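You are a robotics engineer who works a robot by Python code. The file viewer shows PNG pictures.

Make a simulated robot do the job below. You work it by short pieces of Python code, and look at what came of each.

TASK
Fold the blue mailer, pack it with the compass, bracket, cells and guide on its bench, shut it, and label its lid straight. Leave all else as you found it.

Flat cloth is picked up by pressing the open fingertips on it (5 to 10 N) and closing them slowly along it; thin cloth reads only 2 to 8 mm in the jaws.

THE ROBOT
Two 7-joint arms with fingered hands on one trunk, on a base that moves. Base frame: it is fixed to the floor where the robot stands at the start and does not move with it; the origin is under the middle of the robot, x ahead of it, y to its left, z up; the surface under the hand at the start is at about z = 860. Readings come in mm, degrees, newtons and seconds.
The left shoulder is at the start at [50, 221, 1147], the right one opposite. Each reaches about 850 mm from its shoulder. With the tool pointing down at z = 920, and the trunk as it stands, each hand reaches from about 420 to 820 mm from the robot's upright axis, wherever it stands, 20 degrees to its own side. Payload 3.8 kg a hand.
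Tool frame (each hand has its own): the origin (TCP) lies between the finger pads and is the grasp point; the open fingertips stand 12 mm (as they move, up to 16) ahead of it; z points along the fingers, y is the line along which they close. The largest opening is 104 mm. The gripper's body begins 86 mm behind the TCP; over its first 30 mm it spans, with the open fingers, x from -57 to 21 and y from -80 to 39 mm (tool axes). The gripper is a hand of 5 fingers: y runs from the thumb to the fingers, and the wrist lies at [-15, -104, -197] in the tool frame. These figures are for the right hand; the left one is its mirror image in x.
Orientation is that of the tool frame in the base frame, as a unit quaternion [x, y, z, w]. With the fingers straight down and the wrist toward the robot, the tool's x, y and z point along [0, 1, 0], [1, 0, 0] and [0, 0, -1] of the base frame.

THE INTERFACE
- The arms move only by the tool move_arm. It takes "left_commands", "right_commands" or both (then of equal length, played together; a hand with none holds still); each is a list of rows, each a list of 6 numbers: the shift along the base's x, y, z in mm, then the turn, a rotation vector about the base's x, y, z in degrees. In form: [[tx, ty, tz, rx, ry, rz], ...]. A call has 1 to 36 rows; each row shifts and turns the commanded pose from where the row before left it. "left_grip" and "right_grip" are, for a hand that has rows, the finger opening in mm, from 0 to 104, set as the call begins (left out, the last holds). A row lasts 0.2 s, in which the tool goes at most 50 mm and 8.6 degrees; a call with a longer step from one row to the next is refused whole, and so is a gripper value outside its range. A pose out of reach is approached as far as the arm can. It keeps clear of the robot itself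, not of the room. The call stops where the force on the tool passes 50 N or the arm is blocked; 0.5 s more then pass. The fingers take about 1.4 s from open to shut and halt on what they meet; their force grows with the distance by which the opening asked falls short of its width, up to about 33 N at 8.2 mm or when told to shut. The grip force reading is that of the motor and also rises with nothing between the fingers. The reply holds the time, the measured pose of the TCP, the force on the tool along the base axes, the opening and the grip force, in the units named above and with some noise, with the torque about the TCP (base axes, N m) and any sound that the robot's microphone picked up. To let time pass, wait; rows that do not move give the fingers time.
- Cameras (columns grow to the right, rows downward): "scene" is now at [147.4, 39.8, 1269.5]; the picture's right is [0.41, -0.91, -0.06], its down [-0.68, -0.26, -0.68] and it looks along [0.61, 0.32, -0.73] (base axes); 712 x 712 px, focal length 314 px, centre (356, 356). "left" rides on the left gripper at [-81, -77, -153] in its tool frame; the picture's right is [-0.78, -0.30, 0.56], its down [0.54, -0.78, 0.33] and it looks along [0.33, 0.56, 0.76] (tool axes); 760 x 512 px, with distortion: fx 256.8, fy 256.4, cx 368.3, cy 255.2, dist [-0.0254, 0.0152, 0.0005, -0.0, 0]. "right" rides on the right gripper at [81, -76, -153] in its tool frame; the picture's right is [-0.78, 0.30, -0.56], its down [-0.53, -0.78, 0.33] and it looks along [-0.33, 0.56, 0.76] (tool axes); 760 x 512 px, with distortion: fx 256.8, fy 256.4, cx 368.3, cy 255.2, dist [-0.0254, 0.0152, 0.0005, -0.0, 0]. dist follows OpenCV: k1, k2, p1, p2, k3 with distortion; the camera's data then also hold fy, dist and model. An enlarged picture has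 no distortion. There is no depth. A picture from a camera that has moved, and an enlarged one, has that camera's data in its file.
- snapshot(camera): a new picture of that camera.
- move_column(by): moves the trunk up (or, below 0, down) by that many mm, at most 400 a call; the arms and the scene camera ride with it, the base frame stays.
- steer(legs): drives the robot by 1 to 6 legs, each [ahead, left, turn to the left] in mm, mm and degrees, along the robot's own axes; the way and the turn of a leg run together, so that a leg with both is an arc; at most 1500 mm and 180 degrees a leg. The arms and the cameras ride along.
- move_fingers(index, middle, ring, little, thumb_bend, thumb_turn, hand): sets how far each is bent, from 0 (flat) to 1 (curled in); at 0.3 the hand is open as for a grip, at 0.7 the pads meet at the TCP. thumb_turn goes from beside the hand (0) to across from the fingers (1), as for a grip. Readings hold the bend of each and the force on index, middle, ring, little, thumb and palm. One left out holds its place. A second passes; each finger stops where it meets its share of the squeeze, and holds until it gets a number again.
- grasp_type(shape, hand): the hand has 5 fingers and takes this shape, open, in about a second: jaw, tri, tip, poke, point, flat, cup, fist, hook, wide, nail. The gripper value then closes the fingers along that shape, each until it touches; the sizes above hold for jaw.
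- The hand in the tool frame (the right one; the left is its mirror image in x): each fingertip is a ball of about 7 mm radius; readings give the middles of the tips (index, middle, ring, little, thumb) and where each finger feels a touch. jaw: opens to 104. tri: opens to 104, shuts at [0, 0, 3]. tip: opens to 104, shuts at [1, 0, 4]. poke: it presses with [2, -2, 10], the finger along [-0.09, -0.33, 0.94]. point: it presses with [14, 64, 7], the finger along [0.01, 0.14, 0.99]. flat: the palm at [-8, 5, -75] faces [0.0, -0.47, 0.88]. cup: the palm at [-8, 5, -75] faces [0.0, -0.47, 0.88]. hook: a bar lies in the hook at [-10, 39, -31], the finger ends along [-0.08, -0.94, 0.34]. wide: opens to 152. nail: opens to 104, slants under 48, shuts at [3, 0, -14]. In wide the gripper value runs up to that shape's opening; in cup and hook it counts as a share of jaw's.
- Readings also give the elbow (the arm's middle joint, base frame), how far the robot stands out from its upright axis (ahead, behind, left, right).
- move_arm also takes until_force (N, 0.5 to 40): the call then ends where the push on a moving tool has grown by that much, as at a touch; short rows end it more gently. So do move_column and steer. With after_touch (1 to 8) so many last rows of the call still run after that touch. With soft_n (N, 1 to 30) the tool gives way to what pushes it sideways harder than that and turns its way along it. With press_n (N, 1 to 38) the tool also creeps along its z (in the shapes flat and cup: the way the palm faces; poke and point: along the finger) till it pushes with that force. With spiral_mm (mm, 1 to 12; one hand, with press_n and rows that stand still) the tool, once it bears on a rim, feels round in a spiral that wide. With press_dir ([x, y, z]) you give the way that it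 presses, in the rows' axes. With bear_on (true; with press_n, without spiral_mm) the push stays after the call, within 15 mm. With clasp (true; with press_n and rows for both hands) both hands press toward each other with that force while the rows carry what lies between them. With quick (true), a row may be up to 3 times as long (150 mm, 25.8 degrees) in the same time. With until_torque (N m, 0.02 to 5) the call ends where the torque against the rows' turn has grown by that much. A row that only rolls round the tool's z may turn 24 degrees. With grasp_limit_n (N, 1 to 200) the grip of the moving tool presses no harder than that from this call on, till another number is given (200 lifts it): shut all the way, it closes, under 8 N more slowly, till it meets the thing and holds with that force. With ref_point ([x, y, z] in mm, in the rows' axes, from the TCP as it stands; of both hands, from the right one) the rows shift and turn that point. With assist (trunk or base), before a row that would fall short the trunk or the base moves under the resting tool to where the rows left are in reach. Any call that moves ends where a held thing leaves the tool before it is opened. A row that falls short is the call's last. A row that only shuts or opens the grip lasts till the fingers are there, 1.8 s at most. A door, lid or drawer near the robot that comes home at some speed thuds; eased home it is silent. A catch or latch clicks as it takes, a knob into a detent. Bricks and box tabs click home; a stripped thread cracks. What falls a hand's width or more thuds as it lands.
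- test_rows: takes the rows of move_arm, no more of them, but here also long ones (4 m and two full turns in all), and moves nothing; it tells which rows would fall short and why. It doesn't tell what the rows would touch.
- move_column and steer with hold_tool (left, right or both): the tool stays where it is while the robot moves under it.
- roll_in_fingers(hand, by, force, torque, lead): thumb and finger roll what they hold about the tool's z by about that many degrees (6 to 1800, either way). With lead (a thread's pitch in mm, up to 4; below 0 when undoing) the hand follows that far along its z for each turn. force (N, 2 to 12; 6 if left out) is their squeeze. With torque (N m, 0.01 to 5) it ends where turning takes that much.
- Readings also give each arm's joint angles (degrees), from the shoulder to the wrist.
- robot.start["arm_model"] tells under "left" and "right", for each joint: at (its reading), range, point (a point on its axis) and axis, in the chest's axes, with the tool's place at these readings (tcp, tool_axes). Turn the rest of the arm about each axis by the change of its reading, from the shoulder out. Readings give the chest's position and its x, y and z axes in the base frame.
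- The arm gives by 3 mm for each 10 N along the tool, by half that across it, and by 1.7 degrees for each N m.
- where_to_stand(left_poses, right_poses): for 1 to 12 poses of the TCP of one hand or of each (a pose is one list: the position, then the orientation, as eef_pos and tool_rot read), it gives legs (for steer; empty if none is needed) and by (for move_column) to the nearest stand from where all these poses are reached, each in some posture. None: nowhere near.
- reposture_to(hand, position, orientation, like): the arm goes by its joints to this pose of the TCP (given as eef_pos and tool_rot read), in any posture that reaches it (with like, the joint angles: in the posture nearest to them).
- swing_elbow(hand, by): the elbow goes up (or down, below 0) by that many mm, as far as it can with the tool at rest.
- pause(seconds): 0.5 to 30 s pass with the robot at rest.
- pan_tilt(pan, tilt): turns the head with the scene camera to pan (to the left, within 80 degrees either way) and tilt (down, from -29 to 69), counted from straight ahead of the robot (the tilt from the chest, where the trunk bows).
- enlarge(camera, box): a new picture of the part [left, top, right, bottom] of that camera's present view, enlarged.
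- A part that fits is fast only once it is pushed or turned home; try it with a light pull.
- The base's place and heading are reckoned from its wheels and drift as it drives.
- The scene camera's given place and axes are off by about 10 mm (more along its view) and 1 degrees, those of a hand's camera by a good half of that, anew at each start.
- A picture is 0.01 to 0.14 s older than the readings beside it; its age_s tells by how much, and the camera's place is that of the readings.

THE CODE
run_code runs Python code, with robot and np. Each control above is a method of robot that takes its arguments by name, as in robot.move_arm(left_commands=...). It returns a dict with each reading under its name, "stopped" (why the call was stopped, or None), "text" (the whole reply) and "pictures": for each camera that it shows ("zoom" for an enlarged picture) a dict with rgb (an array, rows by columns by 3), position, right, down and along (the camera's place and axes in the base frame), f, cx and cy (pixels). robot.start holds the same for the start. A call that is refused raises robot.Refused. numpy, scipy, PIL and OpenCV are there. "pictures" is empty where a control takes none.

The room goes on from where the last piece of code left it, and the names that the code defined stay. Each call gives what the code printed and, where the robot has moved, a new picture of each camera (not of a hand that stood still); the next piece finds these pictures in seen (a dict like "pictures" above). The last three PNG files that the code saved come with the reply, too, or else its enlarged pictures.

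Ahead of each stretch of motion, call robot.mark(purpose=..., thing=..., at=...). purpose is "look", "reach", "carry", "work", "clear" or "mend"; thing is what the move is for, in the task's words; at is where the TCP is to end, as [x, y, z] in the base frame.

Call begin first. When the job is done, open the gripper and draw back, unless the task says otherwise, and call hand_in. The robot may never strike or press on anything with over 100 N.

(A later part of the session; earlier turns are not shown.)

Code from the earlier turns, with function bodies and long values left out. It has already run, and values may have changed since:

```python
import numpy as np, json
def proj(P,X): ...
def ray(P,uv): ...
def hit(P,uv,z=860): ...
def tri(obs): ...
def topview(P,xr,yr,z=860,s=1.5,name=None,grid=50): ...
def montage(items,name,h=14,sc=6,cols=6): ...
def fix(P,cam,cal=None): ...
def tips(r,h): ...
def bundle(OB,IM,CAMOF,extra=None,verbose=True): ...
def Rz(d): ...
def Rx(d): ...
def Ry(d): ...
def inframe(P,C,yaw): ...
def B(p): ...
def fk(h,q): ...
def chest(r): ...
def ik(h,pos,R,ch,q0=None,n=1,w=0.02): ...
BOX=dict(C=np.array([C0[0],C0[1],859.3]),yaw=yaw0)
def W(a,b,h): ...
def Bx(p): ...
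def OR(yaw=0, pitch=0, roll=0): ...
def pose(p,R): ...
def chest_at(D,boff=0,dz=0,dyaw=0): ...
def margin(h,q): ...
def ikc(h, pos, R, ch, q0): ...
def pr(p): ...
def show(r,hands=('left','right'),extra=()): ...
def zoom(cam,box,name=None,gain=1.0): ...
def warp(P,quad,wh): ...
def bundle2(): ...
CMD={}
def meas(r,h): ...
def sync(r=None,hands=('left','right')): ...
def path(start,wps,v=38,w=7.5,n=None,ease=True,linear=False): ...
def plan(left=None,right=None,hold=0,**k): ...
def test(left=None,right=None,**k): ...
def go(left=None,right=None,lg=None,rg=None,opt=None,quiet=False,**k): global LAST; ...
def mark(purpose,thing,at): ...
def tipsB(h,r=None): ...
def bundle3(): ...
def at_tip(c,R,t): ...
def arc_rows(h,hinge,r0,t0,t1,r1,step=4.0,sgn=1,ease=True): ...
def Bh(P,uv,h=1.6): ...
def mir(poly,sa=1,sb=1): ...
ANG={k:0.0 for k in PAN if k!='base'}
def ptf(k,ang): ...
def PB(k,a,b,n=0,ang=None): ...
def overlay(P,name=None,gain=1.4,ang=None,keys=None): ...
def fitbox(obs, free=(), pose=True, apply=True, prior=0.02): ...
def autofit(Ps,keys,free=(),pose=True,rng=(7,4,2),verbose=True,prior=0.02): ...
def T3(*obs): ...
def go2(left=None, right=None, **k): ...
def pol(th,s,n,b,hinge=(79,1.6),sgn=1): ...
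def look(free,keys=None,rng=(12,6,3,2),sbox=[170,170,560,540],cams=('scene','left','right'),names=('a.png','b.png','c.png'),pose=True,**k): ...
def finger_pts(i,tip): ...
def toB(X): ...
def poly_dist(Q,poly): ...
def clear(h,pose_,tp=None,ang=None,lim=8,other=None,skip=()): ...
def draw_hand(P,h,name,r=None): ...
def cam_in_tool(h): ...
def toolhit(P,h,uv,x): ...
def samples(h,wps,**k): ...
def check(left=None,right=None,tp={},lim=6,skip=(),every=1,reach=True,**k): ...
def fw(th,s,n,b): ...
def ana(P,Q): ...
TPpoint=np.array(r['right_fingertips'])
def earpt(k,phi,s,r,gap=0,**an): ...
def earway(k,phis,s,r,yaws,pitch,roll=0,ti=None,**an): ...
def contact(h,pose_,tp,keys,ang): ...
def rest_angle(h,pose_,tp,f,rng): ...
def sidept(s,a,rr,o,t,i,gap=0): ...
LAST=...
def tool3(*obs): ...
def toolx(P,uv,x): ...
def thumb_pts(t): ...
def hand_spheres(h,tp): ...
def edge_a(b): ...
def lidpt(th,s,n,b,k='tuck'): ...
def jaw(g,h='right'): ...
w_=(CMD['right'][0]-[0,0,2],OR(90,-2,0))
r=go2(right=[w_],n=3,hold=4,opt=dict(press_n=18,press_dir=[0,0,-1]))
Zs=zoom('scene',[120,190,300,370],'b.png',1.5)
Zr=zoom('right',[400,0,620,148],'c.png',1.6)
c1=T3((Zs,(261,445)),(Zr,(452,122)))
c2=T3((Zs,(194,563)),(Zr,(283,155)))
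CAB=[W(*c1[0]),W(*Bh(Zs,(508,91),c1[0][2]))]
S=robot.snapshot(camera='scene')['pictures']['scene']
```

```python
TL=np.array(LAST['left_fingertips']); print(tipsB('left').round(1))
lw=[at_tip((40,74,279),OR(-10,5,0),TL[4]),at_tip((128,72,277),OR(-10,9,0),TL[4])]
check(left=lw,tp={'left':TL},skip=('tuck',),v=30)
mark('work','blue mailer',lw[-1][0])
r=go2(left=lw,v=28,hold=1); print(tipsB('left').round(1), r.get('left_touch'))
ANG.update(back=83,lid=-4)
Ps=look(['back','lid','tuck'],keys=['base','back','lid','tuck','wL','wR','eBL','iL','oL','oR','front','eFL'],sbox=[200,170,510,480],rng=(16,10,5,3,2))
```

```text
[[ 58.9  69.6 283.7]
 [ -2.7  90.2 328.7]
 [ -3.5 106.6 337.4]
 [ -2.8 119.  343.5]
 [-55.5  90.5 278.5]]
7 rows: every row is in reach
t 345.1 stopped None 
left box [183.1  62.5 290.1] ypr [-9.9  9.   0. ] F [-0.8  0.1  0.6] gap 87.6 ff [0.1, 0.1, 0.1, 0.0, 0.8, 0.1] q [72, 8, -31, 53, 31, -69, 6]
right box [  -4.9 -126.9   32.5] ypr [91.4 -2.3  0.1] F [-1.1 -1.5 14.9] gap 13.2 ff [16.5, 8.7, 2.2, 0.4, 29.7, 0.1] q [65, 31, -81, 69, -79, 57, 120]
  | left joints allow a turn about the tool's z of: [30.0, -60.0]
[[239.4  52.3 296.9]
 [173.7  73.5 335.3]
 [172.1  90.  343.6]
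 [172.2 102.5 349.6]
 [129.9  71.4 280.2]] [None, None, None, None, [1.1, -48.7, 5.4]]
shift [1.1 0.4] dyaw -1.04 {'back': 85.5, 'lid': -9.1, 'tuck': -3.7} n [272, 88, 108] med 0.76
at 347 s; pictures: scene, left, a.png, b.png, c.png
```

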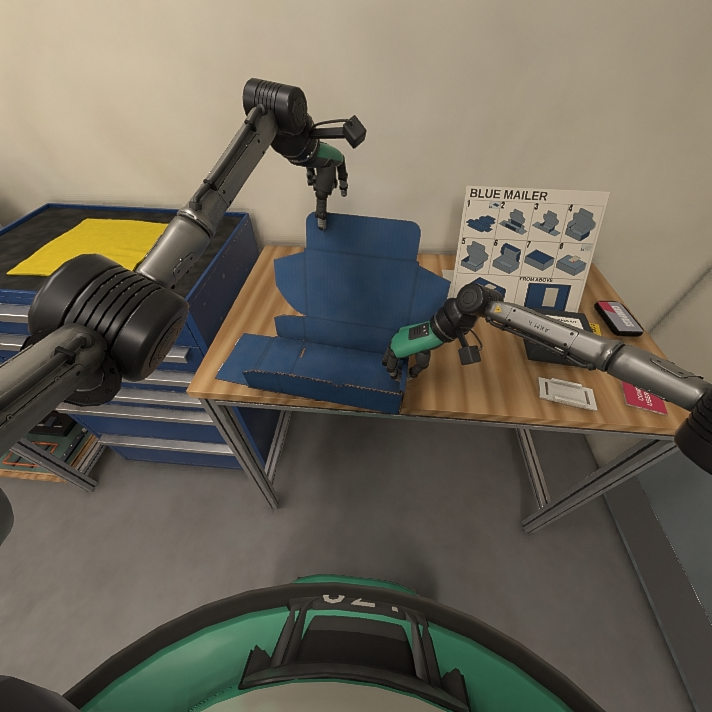

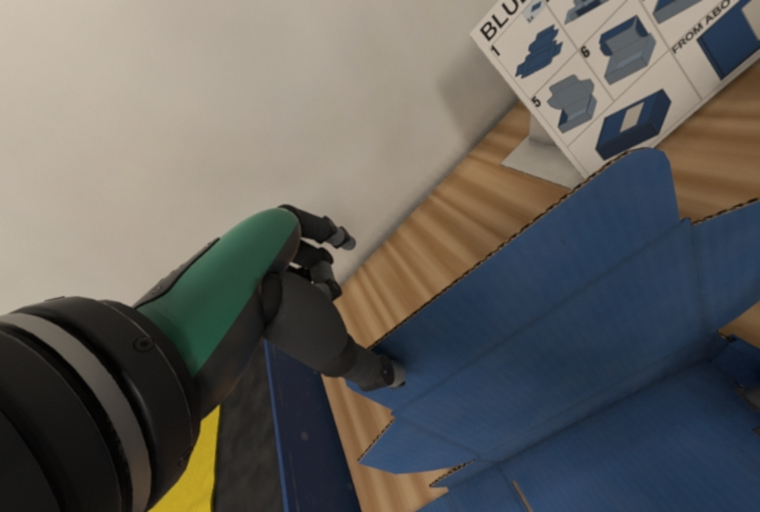

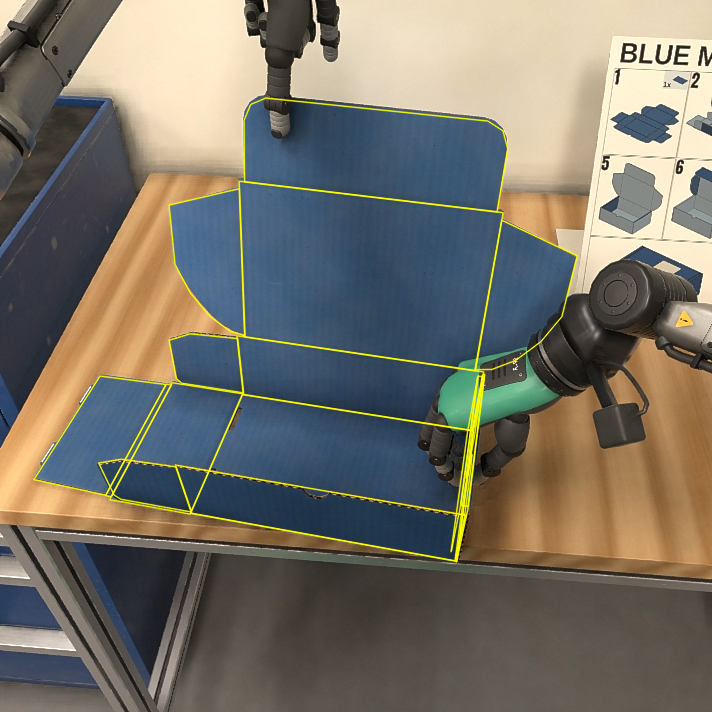

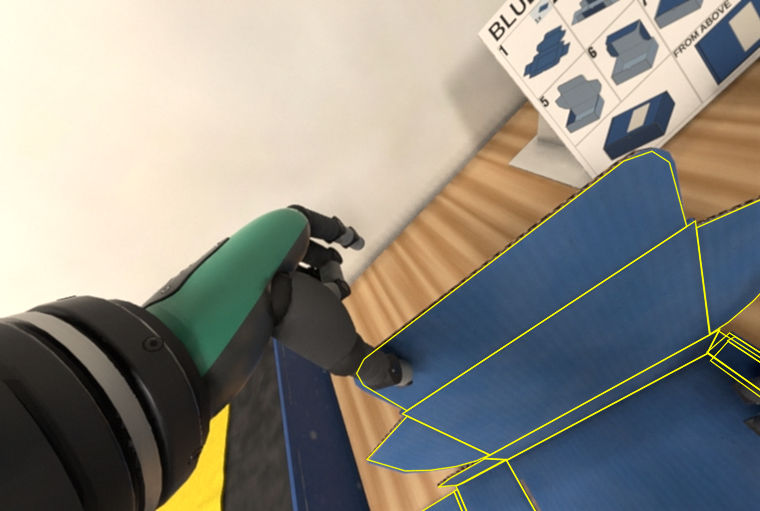

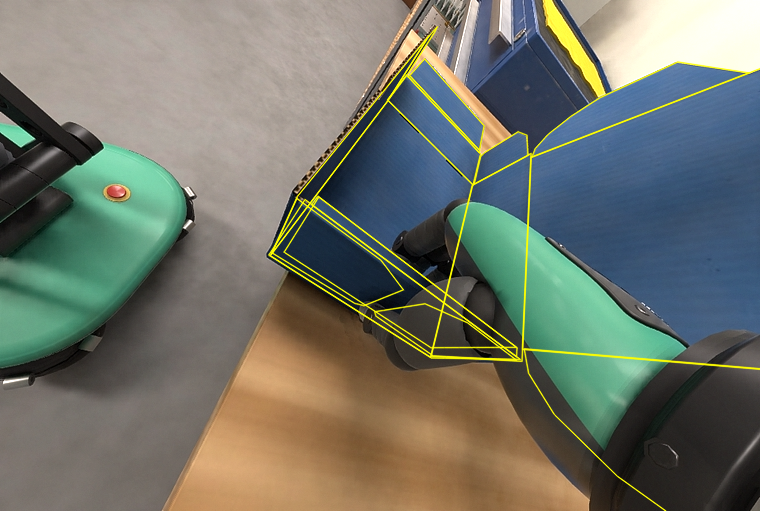

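```python
import copy
TPL=TPpoint*[-1,1,1]; TIL=TPL[0]
old=copy.deepcopy(BOX)
Q=W(-7,-123,0); Qn=W(-33,-163,0)
pR,RR=meas(LAST,'right'); CMD['right']=(pR-[0,0,4.4],RR)   # the command lies about 4 mm under the loaded pose
dy=9.0
rt=(Qn+Rz(dy)@(pR-Q)*[1,1,0]+[0,0,pR[2]-860-0.5],Rz(dy)@Rz(old['yaw']+90)@Ry(-1)@Rz(-old['yaw']-90)@RR)
rw=[(pR+[0,0,-0.5],RR),rt]
new={'C':Qn+Rz(7.4)@(old['C']-Q),'yaw':old['yaw']+7.4}
l0=(CMD['left'][0]+W(-8,22,34)-W(0,0,0),OR(-12,9,0))
BOX.update(new); ANG.update(lid=0,back=86,tuck=-1)
lw=[l0,at_tip((170,215,255),OR(-42,12,0),TIL),at_tip((112,232,120),OR(-68,14,0),TIL),at_tip((106,228,78),OR(-72,14,0),TIL)]
print('edge new',edge_a([-124,260]),'cab',np.round(Bx(CAB[0])))
check(left=lw,right=rw,tp={'left':TL},skip=('oR','tR','iR','eFR','eBR'),lim=10,v=40)
BOX.update(old)
```

```text
edge new [-31.04 -27.7 ] cab [139. 405. 108.]
0 right [ 27. -91.  32.] ['back:lit0 1', 'lid:lit0 2', 'lid:palm 2', 'wR:palm 4']
1 right [ 26. -92.  32.] ['back:lit0 2', 'lid:lit0 2', 'lid:palm 2', 'wR:palm 4']
2 right [ 26. -93.  32.] ['back:lit0 3', 'lid:palm 3', 'lid:lit0 3', 'wR:palm 5']
3 right [ 24. -94.  32.] ['back:lit0 5', 'lid:palm 5', 'lid:lit0 5', 'wR:palm 6']
4 right [ 22. -97.  32.] ['back:lit0 7', 'lid:palm 7', 'lid:lit0 7', 'wR:palm 7']
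5 right [  20. -100.   32.] ['lid:palm 10', 'wR:palm 9']
12 rows: every row is in reach
at 350 s; pictures: scene
```

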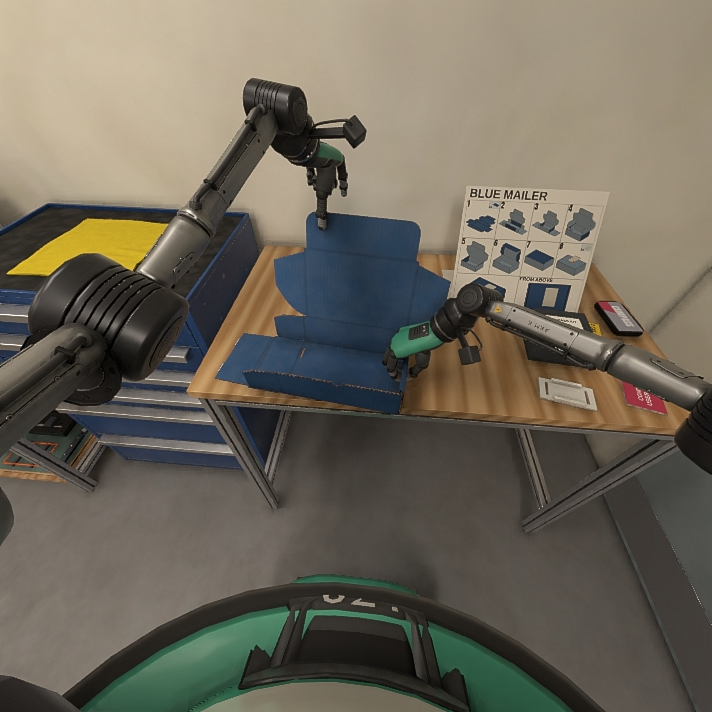

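```python
mark('carry','blue mailer',rt[0])
r=go2(left=lw,right=rw,v=40,hold=1)
BOX.update(new)
mark('reach','blue mailer',lw[-1][0])
r=robot.grasp_type(shape='point',hand='left'); LAST=r; show(r); TPL=np.array(r['left_fingertips']); TIL=TPL[0]; print(TPL)
Ps=look(['back','lid','tuck','front'],keys=['base','back','lid','tuck','wL','wR','eBL','iL','oL','oR','front','eFL'],sbox=[200,190,510,500],rng=(20,12,6,3,2))
print(BOX,edge_a([-124,260]),tipsB('right').round(1))
```

```text
t 354.6 stopped None 
left box [ 21.1 261.5  68. ] ypr [-64.7  14.1  -0.1] F [ 0.6  0.1 -0.5] gap 96.5 ff [0.1, 0.0, 0.1, 0.0, 0.0, 0.0] q [53, 28, -13, 32, 79, -85, -92]
right box [ -29.7 -163.2   32.4] ypr [101.1  -1.2   0.2] F [-1.   2.5  9.7] gap 13.1 ff [18.2, 9.5, 3.0, 0.1, 26.7, 0.0] q [63, 37, -80, 75, -76, 61, 110]
  | left joints allow a turn about the tool's z of: [0.0, -200.0]
  | right joints allow a turn about the tool's z of: [40.0, -310.0]
t 356.6 stopped None 
left box [101.3 290.6  68.3] ypr [-72.   14.   -0.1] F [ 0.3 -0.7  0.4] gap 0.0 ff [0.0, 0.0, 0.1, 0.0, 0.0, 0.0] q [53, 28, -13, 32, 79, -85, -92]
right box [  -3.4 -126.8   31. ] ypr [93.9 -1.5  0. ] F [-2.   0.5 10.5] gap 12.7 ff [13.7, 8.7, 4.1, 0.5, 27.5, 0.1] q [63, 37, -80, 75, -76, 61, 110]
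[[-13.6  66.7  -2. ]
 [  9.8  -7.5 -55.1]
 [ 24.7 -10.5 -58.8]
 [ 37.2  -9.8 -60.1]
 [-18.9  34.1 -27.7]]
shift [-3.6  2.1] dyaw 2.48 {'back': 83.4, 'lid': 1.0, 'tuck': -6.7, 'front': 85.3} n [269, 74, 48] med 0.58
{'C': array([437.82, 283.08, 860.  ]), 'yaw': -8.331831665525824} [-32.84 -12.86] [[ -11.1 -115.3   27.9]
 [   5.2 -115.8   29.1]
 [  23.7 -114.9   30.2]
 [  36.5 -114.4   43.2]
 [  -4.2 -133.5   30.2]]
at 357 s; pictures: scene, right, left, a.png, b.png, c.png
```

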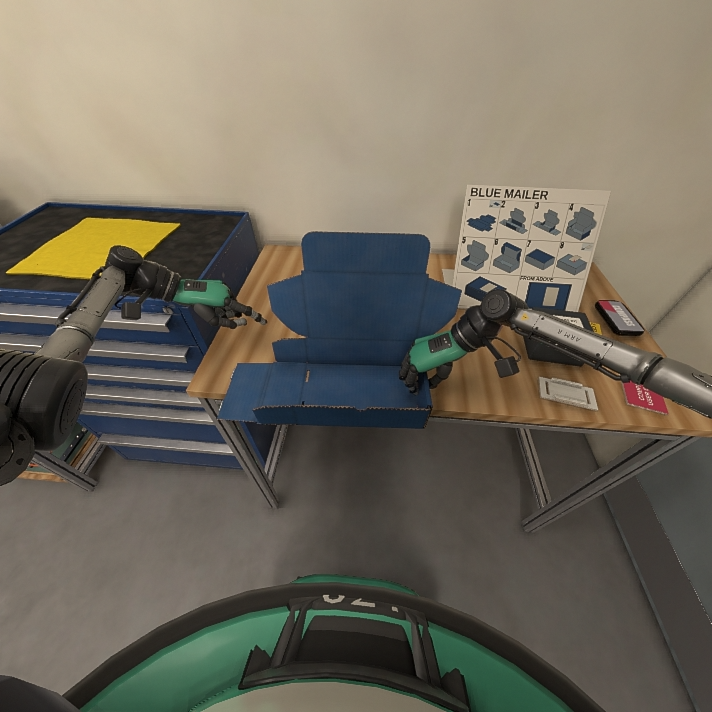

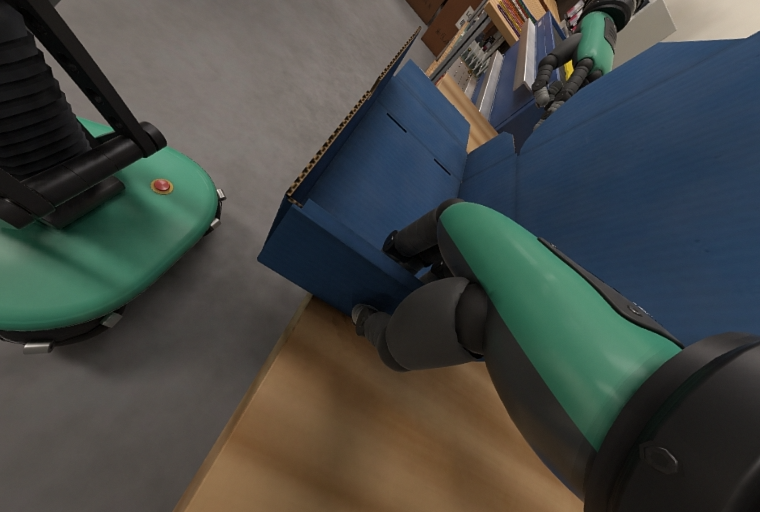

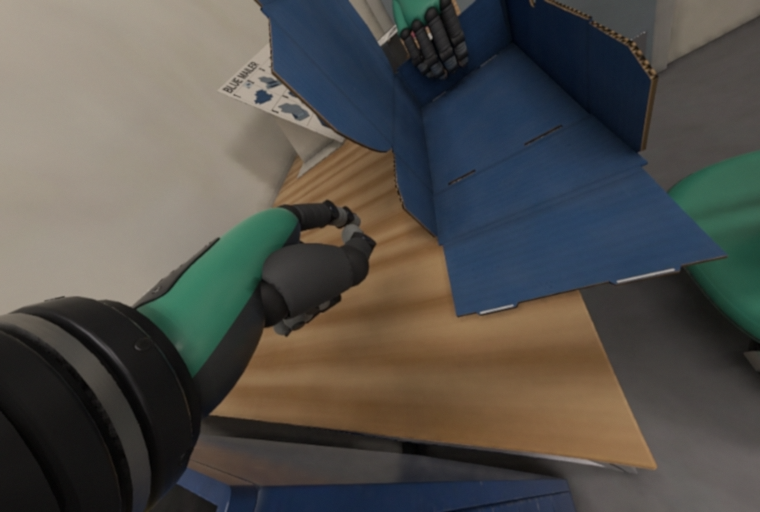

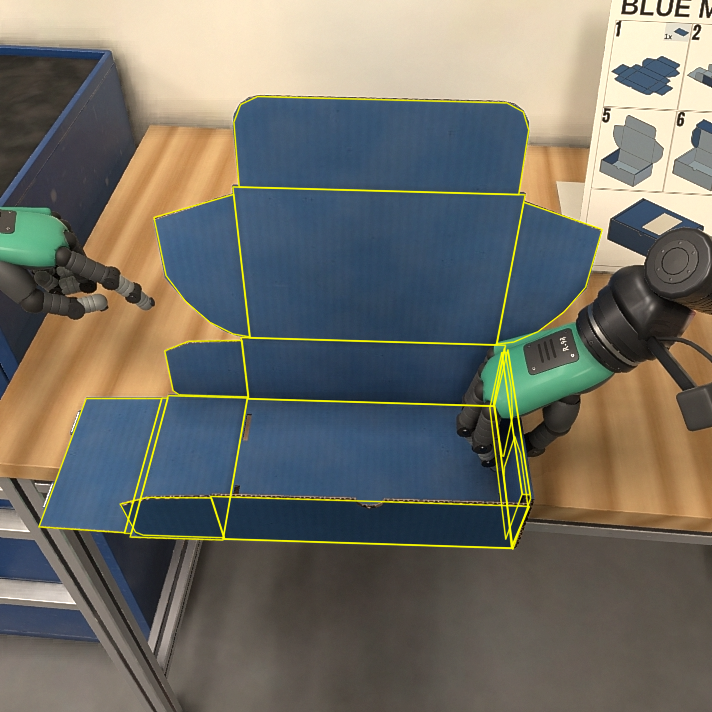

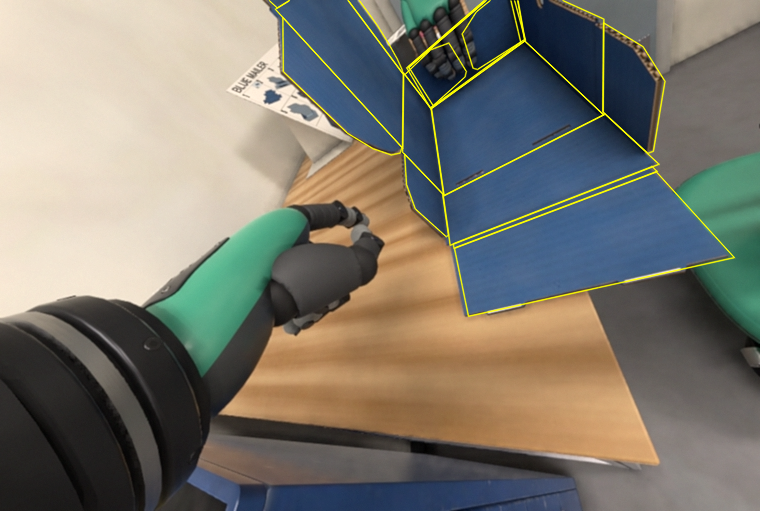

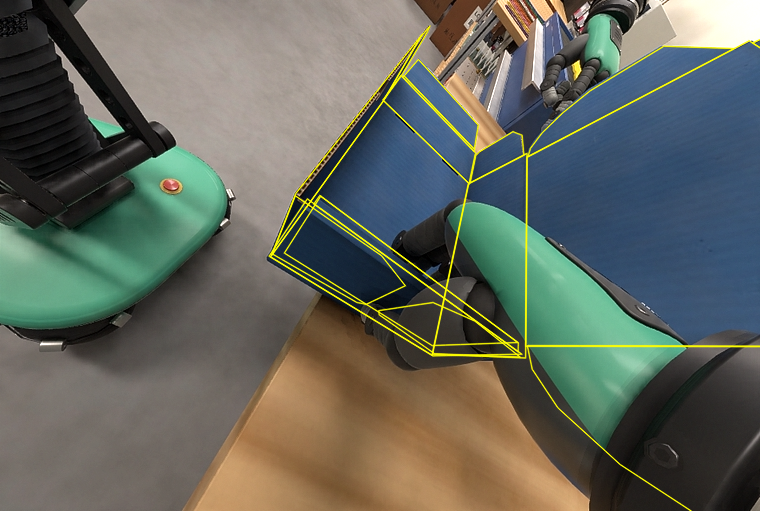

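```python
ANG['tuck']=-3
phis=[0,22,45,67,90,112,137]
wBL=earway('eBL',phis,[42,42,42,42,42,44,44],[62,62,61,60,58,57,57],np.linspace(-70,-55,7),np.linspace(14,3,7),0,ti=TIL)
entL=[at_tip((106,212,50),OR(-71,14,0),TIL),at_tip((104,187,43),OR(-70,14,0),TIL)]
check(left=entL,tp={'left':TPL},lim=8,v=20)
for ph,w_ in zip(phis,wBL): print(ph,np.round(Bx(w_[0]+w_[1]@TIL)),clear('left',w_,TPL,{'eBL':ph},lim=10))
wFL=earway('eFL',phis,44,57,np.linspace(-38,-78,7),[10,10,9,8,6,4,2],0,ti=TIL)
for ph,w_ in zip(phis,wFL): print(ph,np.round(Bx(w_[0]+w_[1]@TIL)),clear('left',w_,TPL,{'eFL':ph,'eBL':72},lim=10))
tr=[at_tip((22,100,70),OR(-54,3,0),TIL),at_tip((-15,135,108),OR(-48,6,0),TIL),at_tip((-85,172,108),OR(-40,9,0),TIL),at_tip((-110,181,80),OR(-38,10,0),TIL),at_tip((-104,180,48),OR(-38,10,0),TIL)]
print(robot.test_rows(**plan(left=entL+wBL[1:]+tr+wFL[1:],v=30))['text'].split('\n')[0])
sv=CMD['left']; CMD['left']=wBL[-1]; ANG['eBL']=95; check(left=tr,tp={'left':TPL},lim=8,v=34,reach=False); CMD['left']=sv; ANG['eBL']=0
```

```text
3 left [ 95. 252.  25.] ['eBL:idx1 8']
4 rows: every row is in reach
0 [ 93. 184.  42.] ['eBL:idx1 -4']
22 [ 69. 183.  45.] ['eBL:idx1 -1']
45 [ 47. 172.  48.] ['eBL:idx2 -0']
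67 [ 32. 154.  49.] ['eBL:idx2 -0']
90 [ 26. 131.  50.] ['eBL:idx2 -0']
112 [ 28. 109.  52.] ['eBL:idx2 -0']
137 [39. 87. 51.] ['eBL:idx2 -0']
0 [-91. 180.  45.] ['eFL:idx2 -2']
22 [-69. 179.  47.] ['eFL:idx2 -1']
45 [-49. 169.  48.] ['eFL:idx2 -1']
67 [-34. 153.  49.] ['eFL:idx2 -0']
90 [-26. 131.  50.] ['eFL:idx2 -0']
112 [-27. 109.  50.] ['eFL:idxT 0']
137 [-37.  87.  49.] ['eFL:idxT -0']
every row is in reach
at 357 s; pictures: scene
```

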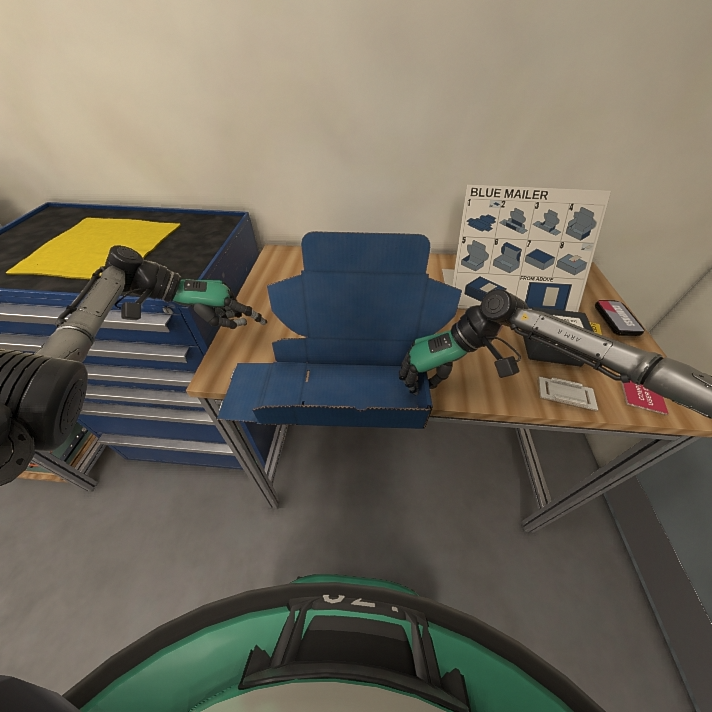

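```python
pR,RR=meas(LAST,'right'); CMD['right']=(pR-[0,0,3],RR)
RH=OR(90,0,0)
rw=[(W(-2,-127,34),OR(91,0,0)),(W(0,-126,80),RH),(W(2,-112,106),RH),(W(4,-62,104),RH),(W(5,-45,70),RH),(W(5,-45,18),RH)]
check(right=rw,left=entL,tp={'right':jaw(86),'left':TPL},lim=6,v=36)
mark('reach','blue mailer',rw[-1][0])
r=go2(right=[rw[0]],rg=86,n=2,quiet=True); show(r,('right',))
sync(hands=('right',))
r=go2(right=rw[1:],left=entL,rg=86,v=36); print(tipsB('right').round(1),tipsB('left').round(1)[0])
mark('work','blue mailer',W(5,-45,12))
r=go(right=[(W(5,-45,13),RH)],n=1,hold=4,opt=dict(press_n=18,press_dir=[0,0,-1],bear_on=True)); print(tipsB('right').round(1))
Ps=look(['back','lid','tuck','front'],keys=['base','back','lid','tuck','wL','wR','eBL','iL','oL','oR','front','eFL'],sbox=[200,190,510,500],rng=(8,5,3,2))
```

```text
6 right [  5. -45.  18.] ['base:midT 3', 'base:idxT 4', 'base:thT 4', 'table:midT 5']
7 rows: every row is in reach
t 358.4 stopped None 
right box [  -3.6 -127.6   32.8] ypr [91.1 -0.1  0.5] F [-0.1 -0.1 -0.3] gap 87.4 ff [0.0, 0.1, 0.1, 0.0, 0.0, 0.1] q [63, 38, -79, 74, -75, 61, 109]
  | right joints allow a turn about the tool's z of: [40.0, -310.0]
t 360.7 stopped None 
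left box [ 95.4 252.2  25.4] ypr [-70.2  14.1  -0. ] F [ 1.3 -0.7  0.8] gap 95.9 ff [0.0, 0.0, 0.0, 0.1, 0.0, 0.0] q [38, 28, -11, 50, 79, -78, -84]
right box [  3.2 -44.9  19.2] ypr [90.2 -0.2 -0. ] F [ 0.4 -0.6  0.6] gap 86.4 ff [0.0, 0.0, 0.0, 0.0, 0.0, 0.0] q [63, 27, -81, 70, -80, 56, 117]
  | left joints allow a turn about the tool's z of: [20.0, -200.0]
  | right joints allow a turn about the tool's z of: [30.0, -50.0]
[[ -2.9   4.8  14.8]
 [ 14.3   5.6  14.9]
 [ 31.    5.7  19.4]
 [ 45.8   6.9  34.7]
 [  3.6 -96.4  16. ]] [102.9 190.8  41.9]
t 362.3 stopped None 
left box [ 92.7 252.5  25.9] ypr [-70.2  14.1   0.1] F [-0.3  0.6  0.3] gap 95.9 ff [0.1, 0.0, 0.0, 0.1, 0.1, 0.0] q [38, 28, -11, 51, 79, -78, -84]
right box [  2.7 -43.5  14.3] ypr [90.1  0.7 -0.5] F [-3.  -2.3 19.7] gap 85.7 ff [0.0, 14.1, 0.0, 0.0, 5.8, 0.0] q [62, 26, -81, 69, -79, 56, 115]
  | right joints allow a turn about the tool's z of: [30.0, -40.0]
[[ -3.    6.1  11.7]
 [ 13.7   4.6  11.8]
 [ 30.5   7.   15.6]
 [ 45.3   7.9  31. ]
 [  3.  -95.   10.2]]
shift [1.4 0.2] dyaw 0.36 {'back': 84.2, 'lid': 0.2, 'tuck': -8.8, 'front': 85.2} n [259, 65, 43] med 0.48
at 362 s; pictures: scene, right, left, a.png, b.png, c.png
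```

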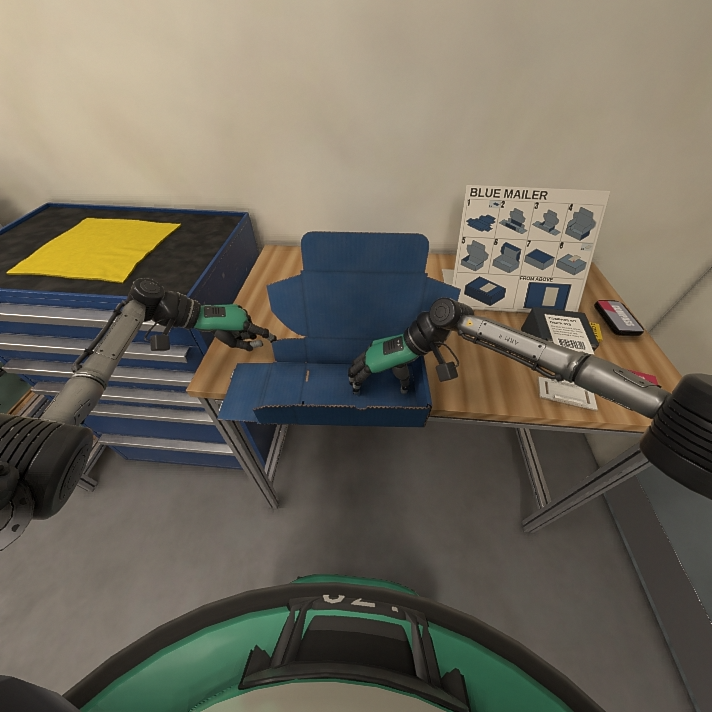

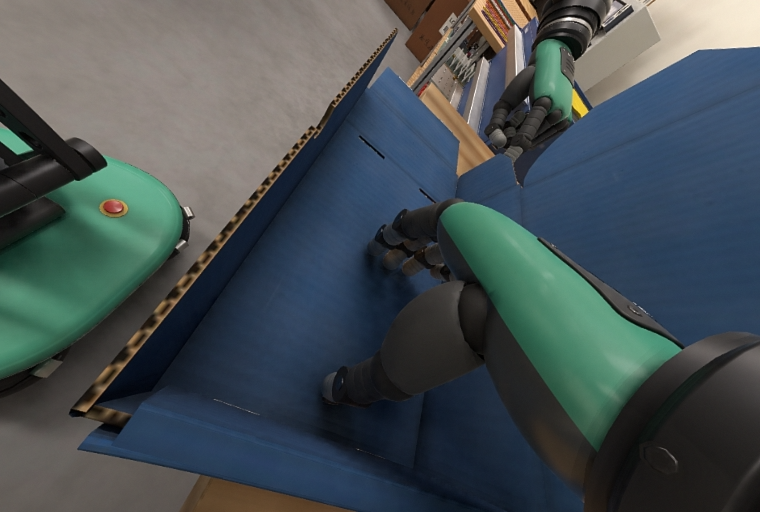

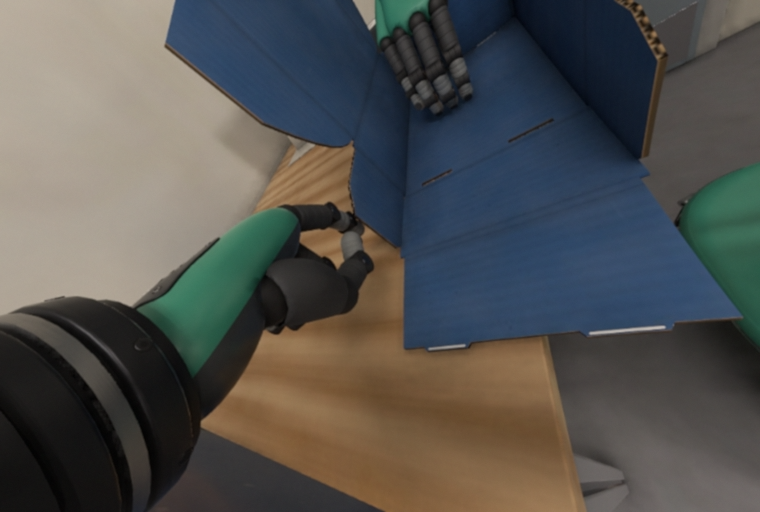

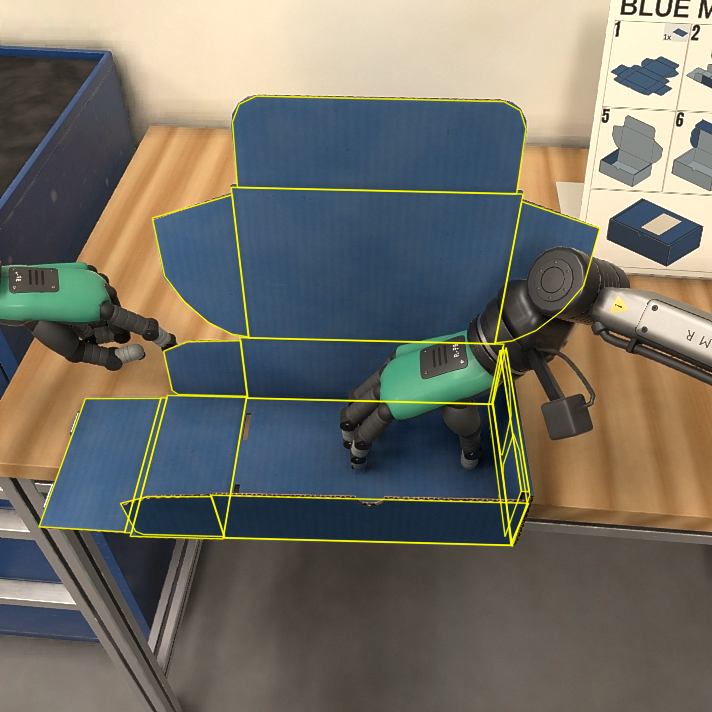

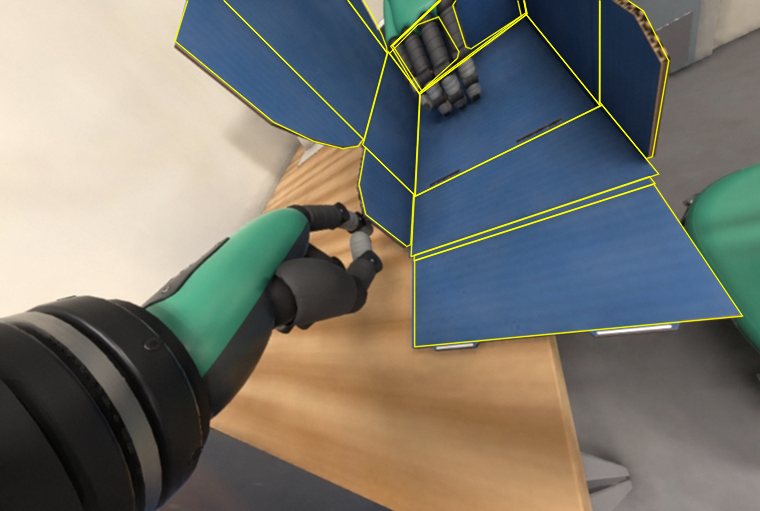

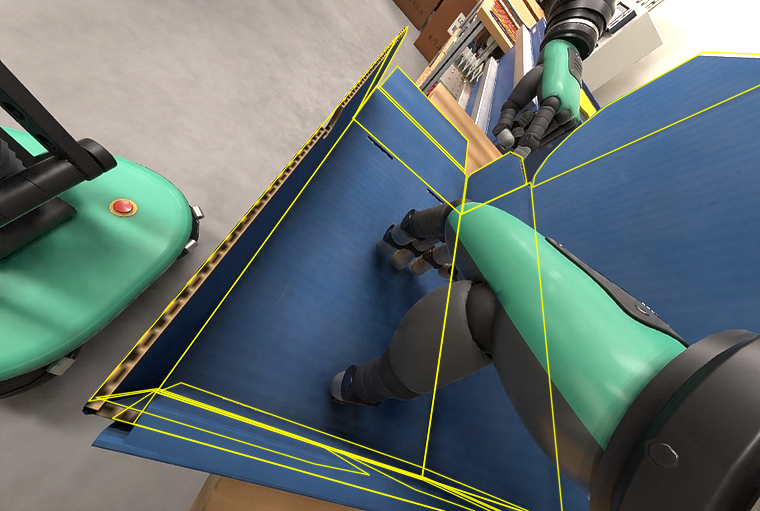

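```python
TPL=np.array(LAST['left_fingertips']); TIL=TPL[0]; print(TIL)
wBL=earway('eBL',phis,[42,42,42,42,42,44,44],[60,60,59,58,57,57,57],np.linspace(-70,-55,7),np.linspace(14,3,7),0,ti=TIL)
wFL=earway('eFL',phis,44,57,np.linspace(-38,-78,7),[10,10,9,8,6,4,2],0,ti=TIL)
tr=[at_tip((22,100,70),OR(-54,3,0),TIL),at_tip((-15,135,110),OR(-48,6,0),TIL),at_tip((-85,172,110),OR(-40,9,0),TIL),at_tip((-112,181,84),OR(-38,10,0),TIL),at_tip((-104,180,48),OR(-38,10,0),TIL)]
mark('work','blue mailer',wBL[-1][0])
r=go2(left=wBL,v=24,w=6); print(tipsB('left').round(1)[0], r.get('left_touch'))
ANG['eBL']=133
Z=zoom('scene',[230,300,400,440]); overlay(Z,'a.png')
if r['left_finger forces'][0]>0.25 and not r['stopped']:
    mark('reach','blue mailer',tr[-1][0])
    r=go2(left=tr,v=34,quiet=True); print(r['stopped'],r['left_finger forces'],tipsB('left').round(1)[0])
    mark('work','blue mailer',wFL[-1][0])
    r=go2(left=wFL[1:],v=24,w=6); print(tipsB('left').round(1)[0], r.get('left_touch'))
    ANG.update(eBL=72,eFL=133)
    Ps=look(['back','lid','front'],keys=['base','back','lid','tuck','wL','wR','iL','oL','front'],sbox=[200,240,460,500],rng=(8,5,3,2),names=('b.png',None,'c.png'))
```

```text
[-13.8  62.5  -1.3]
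t 365.2 stopped None 
left box [ 13.8 146.3  47.2] ypr [-55.4   3.2   0.3] F [-1.   0.9 -1.7] gap 0.1 ff [0.6, 0.0, 0.0, 0.1, 0.0, 0.0] q [17, 30, -17, 98, 55, -69, -34]
right box [  2.3 -42.3  14.5] ypr [89.5  0.4 -0.5] F [-1.8  0.  17.4] gap 85.3 ff [0.3, 9.8, 0.0, 0.0, 7.6, 0.0] q [62, 26, -81, 68, -79, 56, 115]
  | left joints allow a turn about the tool's z of: [150.0, -130.0]
[39.3 86.  50.5] [[-9.7, 70.1, 5.0], None, None, None, None]
None [0.0, 0.1, 0.1, 0.1, 0.1, 0.0] [-104.   179.9   48.3]
t 370.3 stopped None 
left box [-36.7 153.4  48.5] ypr [-78.    2.    0.2] F [ 0.5 -0.3 -0.9] gap 0.0 ff [0.7, 0.0, 0.0, 0.1, 0.0, 0.0] q [17, 36, -20, 99, 71, -76, -53]
right box [  2.2 -41.9  14.5] ypr [89.4  0.4 -0.5] F [-2.1  0.6 17.1] gap 86.1 ff [0.4, 9.8, 0.0, 0.0, 7.7, 0.1] q [62, 26, -81, 69, -79, 56, 115]
  | left joints allow a turn about the tool's z of: [140.0, -160.0]
[-36.9  87.5  51.5] [[-19.1, 69.0, 4.9], None, None, None, None]
shift [0.1 0.9] dyaw -0.07 {'back': 85.0, 'lid': -1.5, 'front': 87.2} n [161, 44, 39] med 0.54
at 370 s; pictures: scene, left, a.png, b.png, c.png
```

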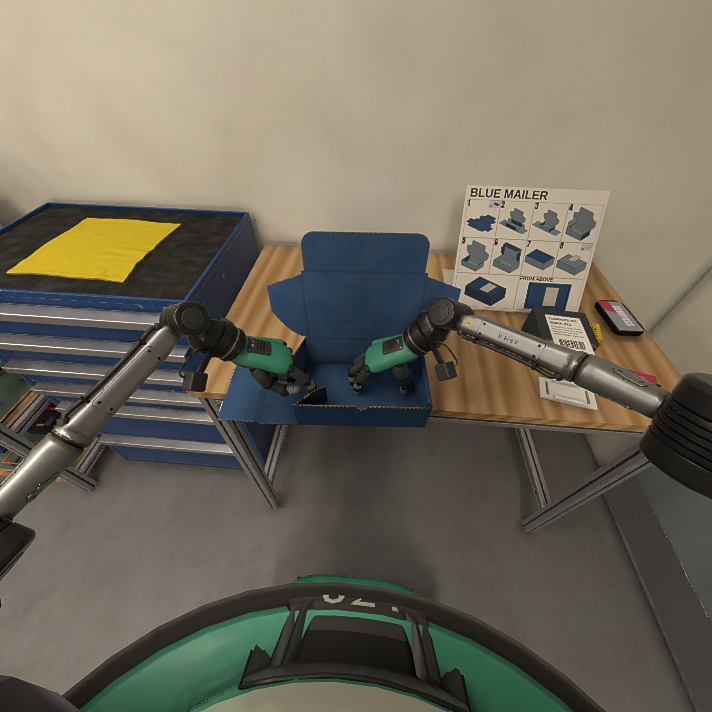

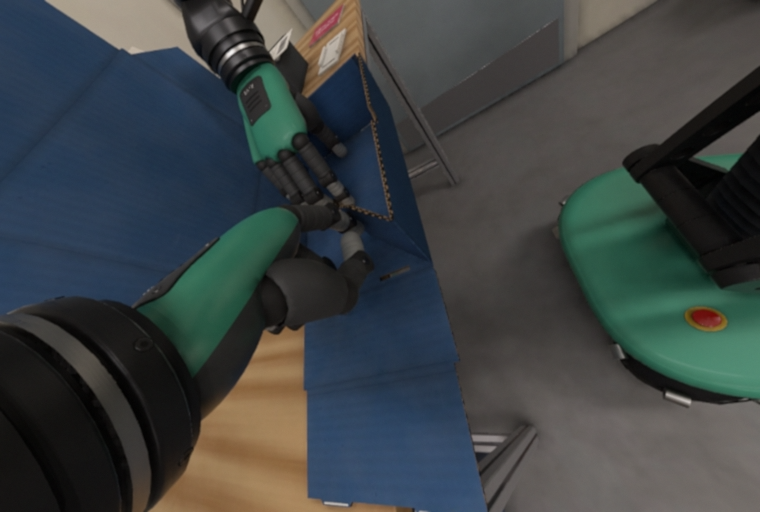

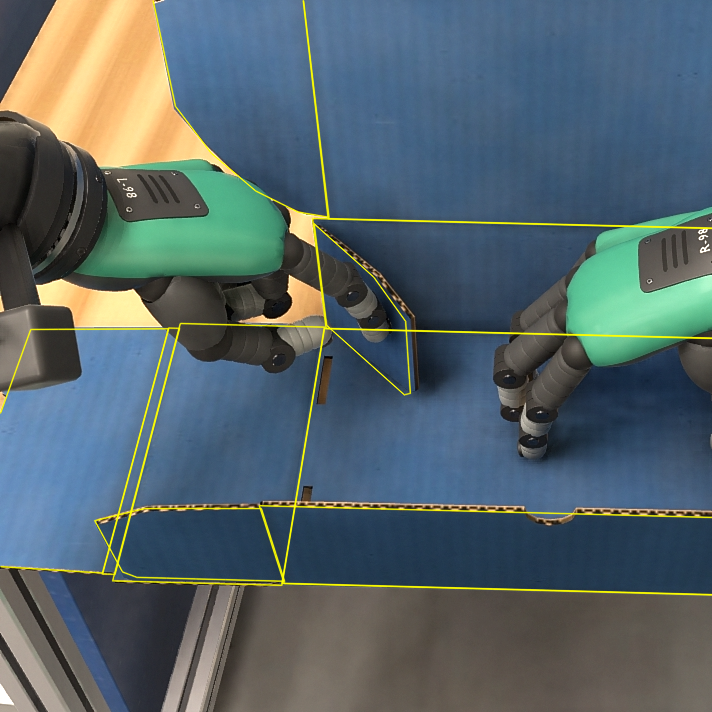

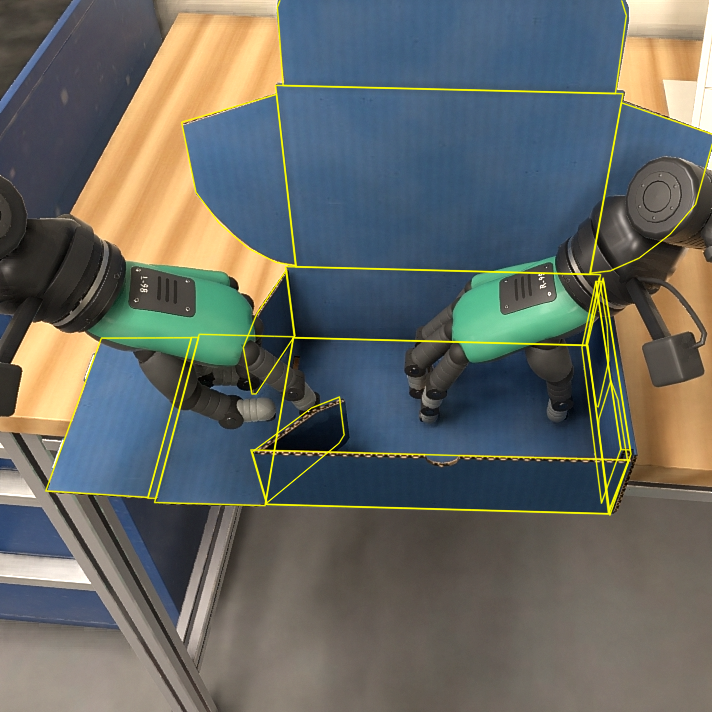

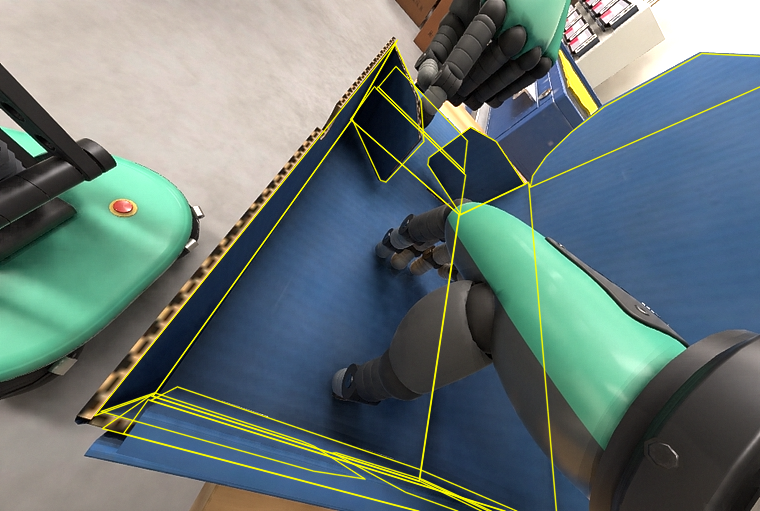

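```python
ANG.update(eFL=72,eBL=72)
TJL=np.array([[6.2,59,3.5],[-11.3,56,4],[-28.3,54,2],[-42.6,47,-15],[1.1,-56,2.7]])*[-1,1,1]
spec=[(0,-45,46,29,-14,54),(9,-44,46,4,-20,54),(22,-38,47,2,-38,50),(38,-30,48,0,-60,45),(55,-20,50,0,-78,40),(72,-10,53,0,-88,34),(92,-4,54,0,-90,29)]
wS=[at_tip(sidept('L',a_,rr,th,0,0,gp),OR(yw,pt,0),TJL[1]) for th,a_,rr,gp,yw,pt in spec]
for (th,*_),w_ in zip(spec,wS): print(th,np.round(Bx(w_[0])),rest_angle('left',w_,TJL,lambda x:{'oL':x},np.arange(120,-20,-1)),clear('left',w_,TJL,{'oL':th},skip=('oL','tL','iL')), np.round(toB(w_[0]+np.vstack([TJL[[0,4]],[15,-104,-197],[-86,-84,-163]])@w_[1].T)).tolist())
pre=(wS[0][0]+W(-52,8,2)-W(0,0,0),wS[0][1])
lw=[at_tip((-24,96,78),OR(-76,3,0),TIL),at_tip((-22,140,116),OR(-62,12,0),TIL),at_tip((-85,235,85),OR(-34,34,0),TIL),at_tip((-112,250,15),OR(-18,50,0),TIL),pre]
check(left=lw,tp={'left':TPL},lim=8,v=38)
wT=[at_tip(sidept('L',-4,rr,91.5,ps*0.85,ps*0.15),OR(-90,pt,0),TJL[1]) for ps,rr,pt in ((25,54,28),(50,53,26),(75,53,24),(97,53,21))]
print(robot.test_rows(**plan(left=lw+wS+wT+[(W(-7,122,32),OR(-90,0,0))],v=60,w=11,ease=False) if False else plan(left=[lw[1],pre,wS[0],wS[3],wS[-1],wT[-1],(W(-7,122,32),OR(-90,0,0))],v=49,w=8.4,ease=False))['text'].split('\n')[0])
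print(np.round(Bx(CAB[0])))
```

```text
0 [-83. 253. -79.] (np.int64(1), ('iL', 'mid1', array([-72., 262.,  -7.]))) [] [[-48.0, 238.0, -33.0], [-113.0, 260.0, -126.0], [-293.0, 321.0, -47.0], [-279.0, 214.0, -51.0]]
9 [-82. 258. -33.] (np.int64(19), ('iL', 'mid1', array([-70., 270.,  -7.]))) [] [[-49.0, 239.0, 12.0], [-111.0, 267.0, -80.0], [-284.0, 347.0, -2.0], [-282.0, 239.0, -6.0]]
22 [-76. 266.   1.] (np.int64(30), ('iL', 'mid1', array([-58., 284.,  -6.]))) [] [[-48.0, 236.0, 44.0], [-103.0, 286.0, -44.0], [-238.0, 412.0, 48.0], [-270.0, 308.0, 41.0]]
38 [-61. 266.  40.] (np.int64(44), ('iL', 'idx2', array([-49., 266.,  -7.]))) [] [[-44.0, 224.0, 79.0], [-81.0, 298.0, -1.0], [-154.0, 458.0, 106.0], [-223.0, 374.0, 96.0]]
55 [-41. 251.  75.] (np.int64(58), ('iL', 'mid2', array([-20., 275.,  -6.]))) [] [[-37.0, 203.0, 110.0], [-50.0, 291.0, 37.0], [-69.0, 456.0, 159.0], [-160.0, 399.0, 145.0]]
72 [-23. 223. 103.] (np.int64(74), ('iL', 'mid2', array([-10., 279.,  -7.]))) [] [[-27.0, 172.0, 133.0], [-26.0, 268.0, 69.0], [-15.0, 420.0, 208.0], [-115.0, 381.0, 191.0]]
92 [-15. 179. 118.] (np.int64(92), ('iL', 'idxT', array([-22., 265.,  -5.]))) [] [[-22.0, 126.0, 143.0], [-16.0, 227.0, 88.0], [-0.0, 365.0, 240.0], [-101.0, 331.0, 220.0]]
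0 left [-27. 156.  66.] ['eFL:thD 2']
14 rows: every row is in reach
every row is in reach
[160. 395. 108.]
at 370 s; pictures: scene
```

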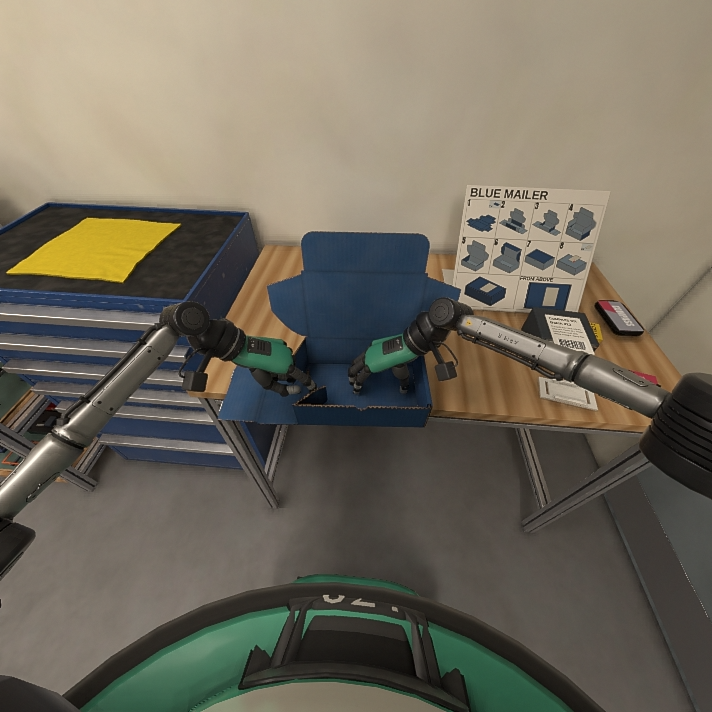

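```python
mark('reach','blue mailer',wS[0][0])
r=go2(left=lw,v=38,quiet=True); show(r,('left',))
r=robot.grasp_type(shape='jaw',hand='left'); LAST=r; print(r['left_fingertips']); TJL=np.array(r['left_fingertips'])
wS=[at_tip(sidept('L',a_,rr,th,0,0,gp),OR(yw,pt,0),TJL[1]) for th,a_,rr,gp,yw,pt in spec]
mark('work','blue mailer',wS[-1][0])
r=go2(left=wS,v=24,w=6.5); print(tipsB('left').round(1), r.get('left_touch'))
ANG.update(oL=90,tL=2,iL=2,eFL=90,eBL=90)
Ps=look(['back','lid','front'],keys=['base','back','lid','tuck','wL','wR','oL','front'],sbox=[200,220,470,490],rng=(8,5,3,2))
```

```text
t 374.0 stopped None 
left box [-135.4  261.2  -74.6] ypr [-14.1  54.1   0.3] F [-0.4 -0.9  0.4] gap 95.9 ff [0.0, 0.0, 0.0, 0.1, 0.0, 0.0] q [-30, -4, 21, 86, 139, -48, -141]
  | left joints allow a turn about the tool's z of: [320.0, -20.0]
[[-6.0, 57.6, 2.8], [11.0, 55.8, 4.1], [27.1, 50.1, 2.1], [42.6, 47.5, -13.6], [-0.2, -56.4, 3.1]]
t 379.7 stopped None 
left box [-14. 182. 120.] ypr [-90.2  29.1   0.2] F [0.7 0.5 0.2] gap 96.7 ff [0.0, 0.0, 0.1, 0.0, 0.0, 0.0] q [27, 46, -23, 81, 115, -79, -83]
right box [  2.1 -42.8  14.4] ypr [89.4  0.4 -0.7] F [-1.5  0.1 18.4] gap 86.1 ff [0.4, 10.2, 0.0, 0.1, 7.5, 0.1] q [62, 26, -81, 68, -79, 55, 115]
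  | left joints allow a turn about the tool's z of: [110.0, -60.0]
[[-20.5 132.4 142.6]
 [ -2.9 128.2 145.3]
 [ 12.3 129.6 150.1]
 [ 28.9 142.5 162.8]
 [-14.2 232.5  90. ]] None
shift [-0.3 -1.6] dyaw 0.76 {'back': 81.5, 'lid': 3.8, 'front': 86.3} n [181, 39, 45] med 0.58
at 382 s; pictures: scene, left, a.png, b.png, c.png
```

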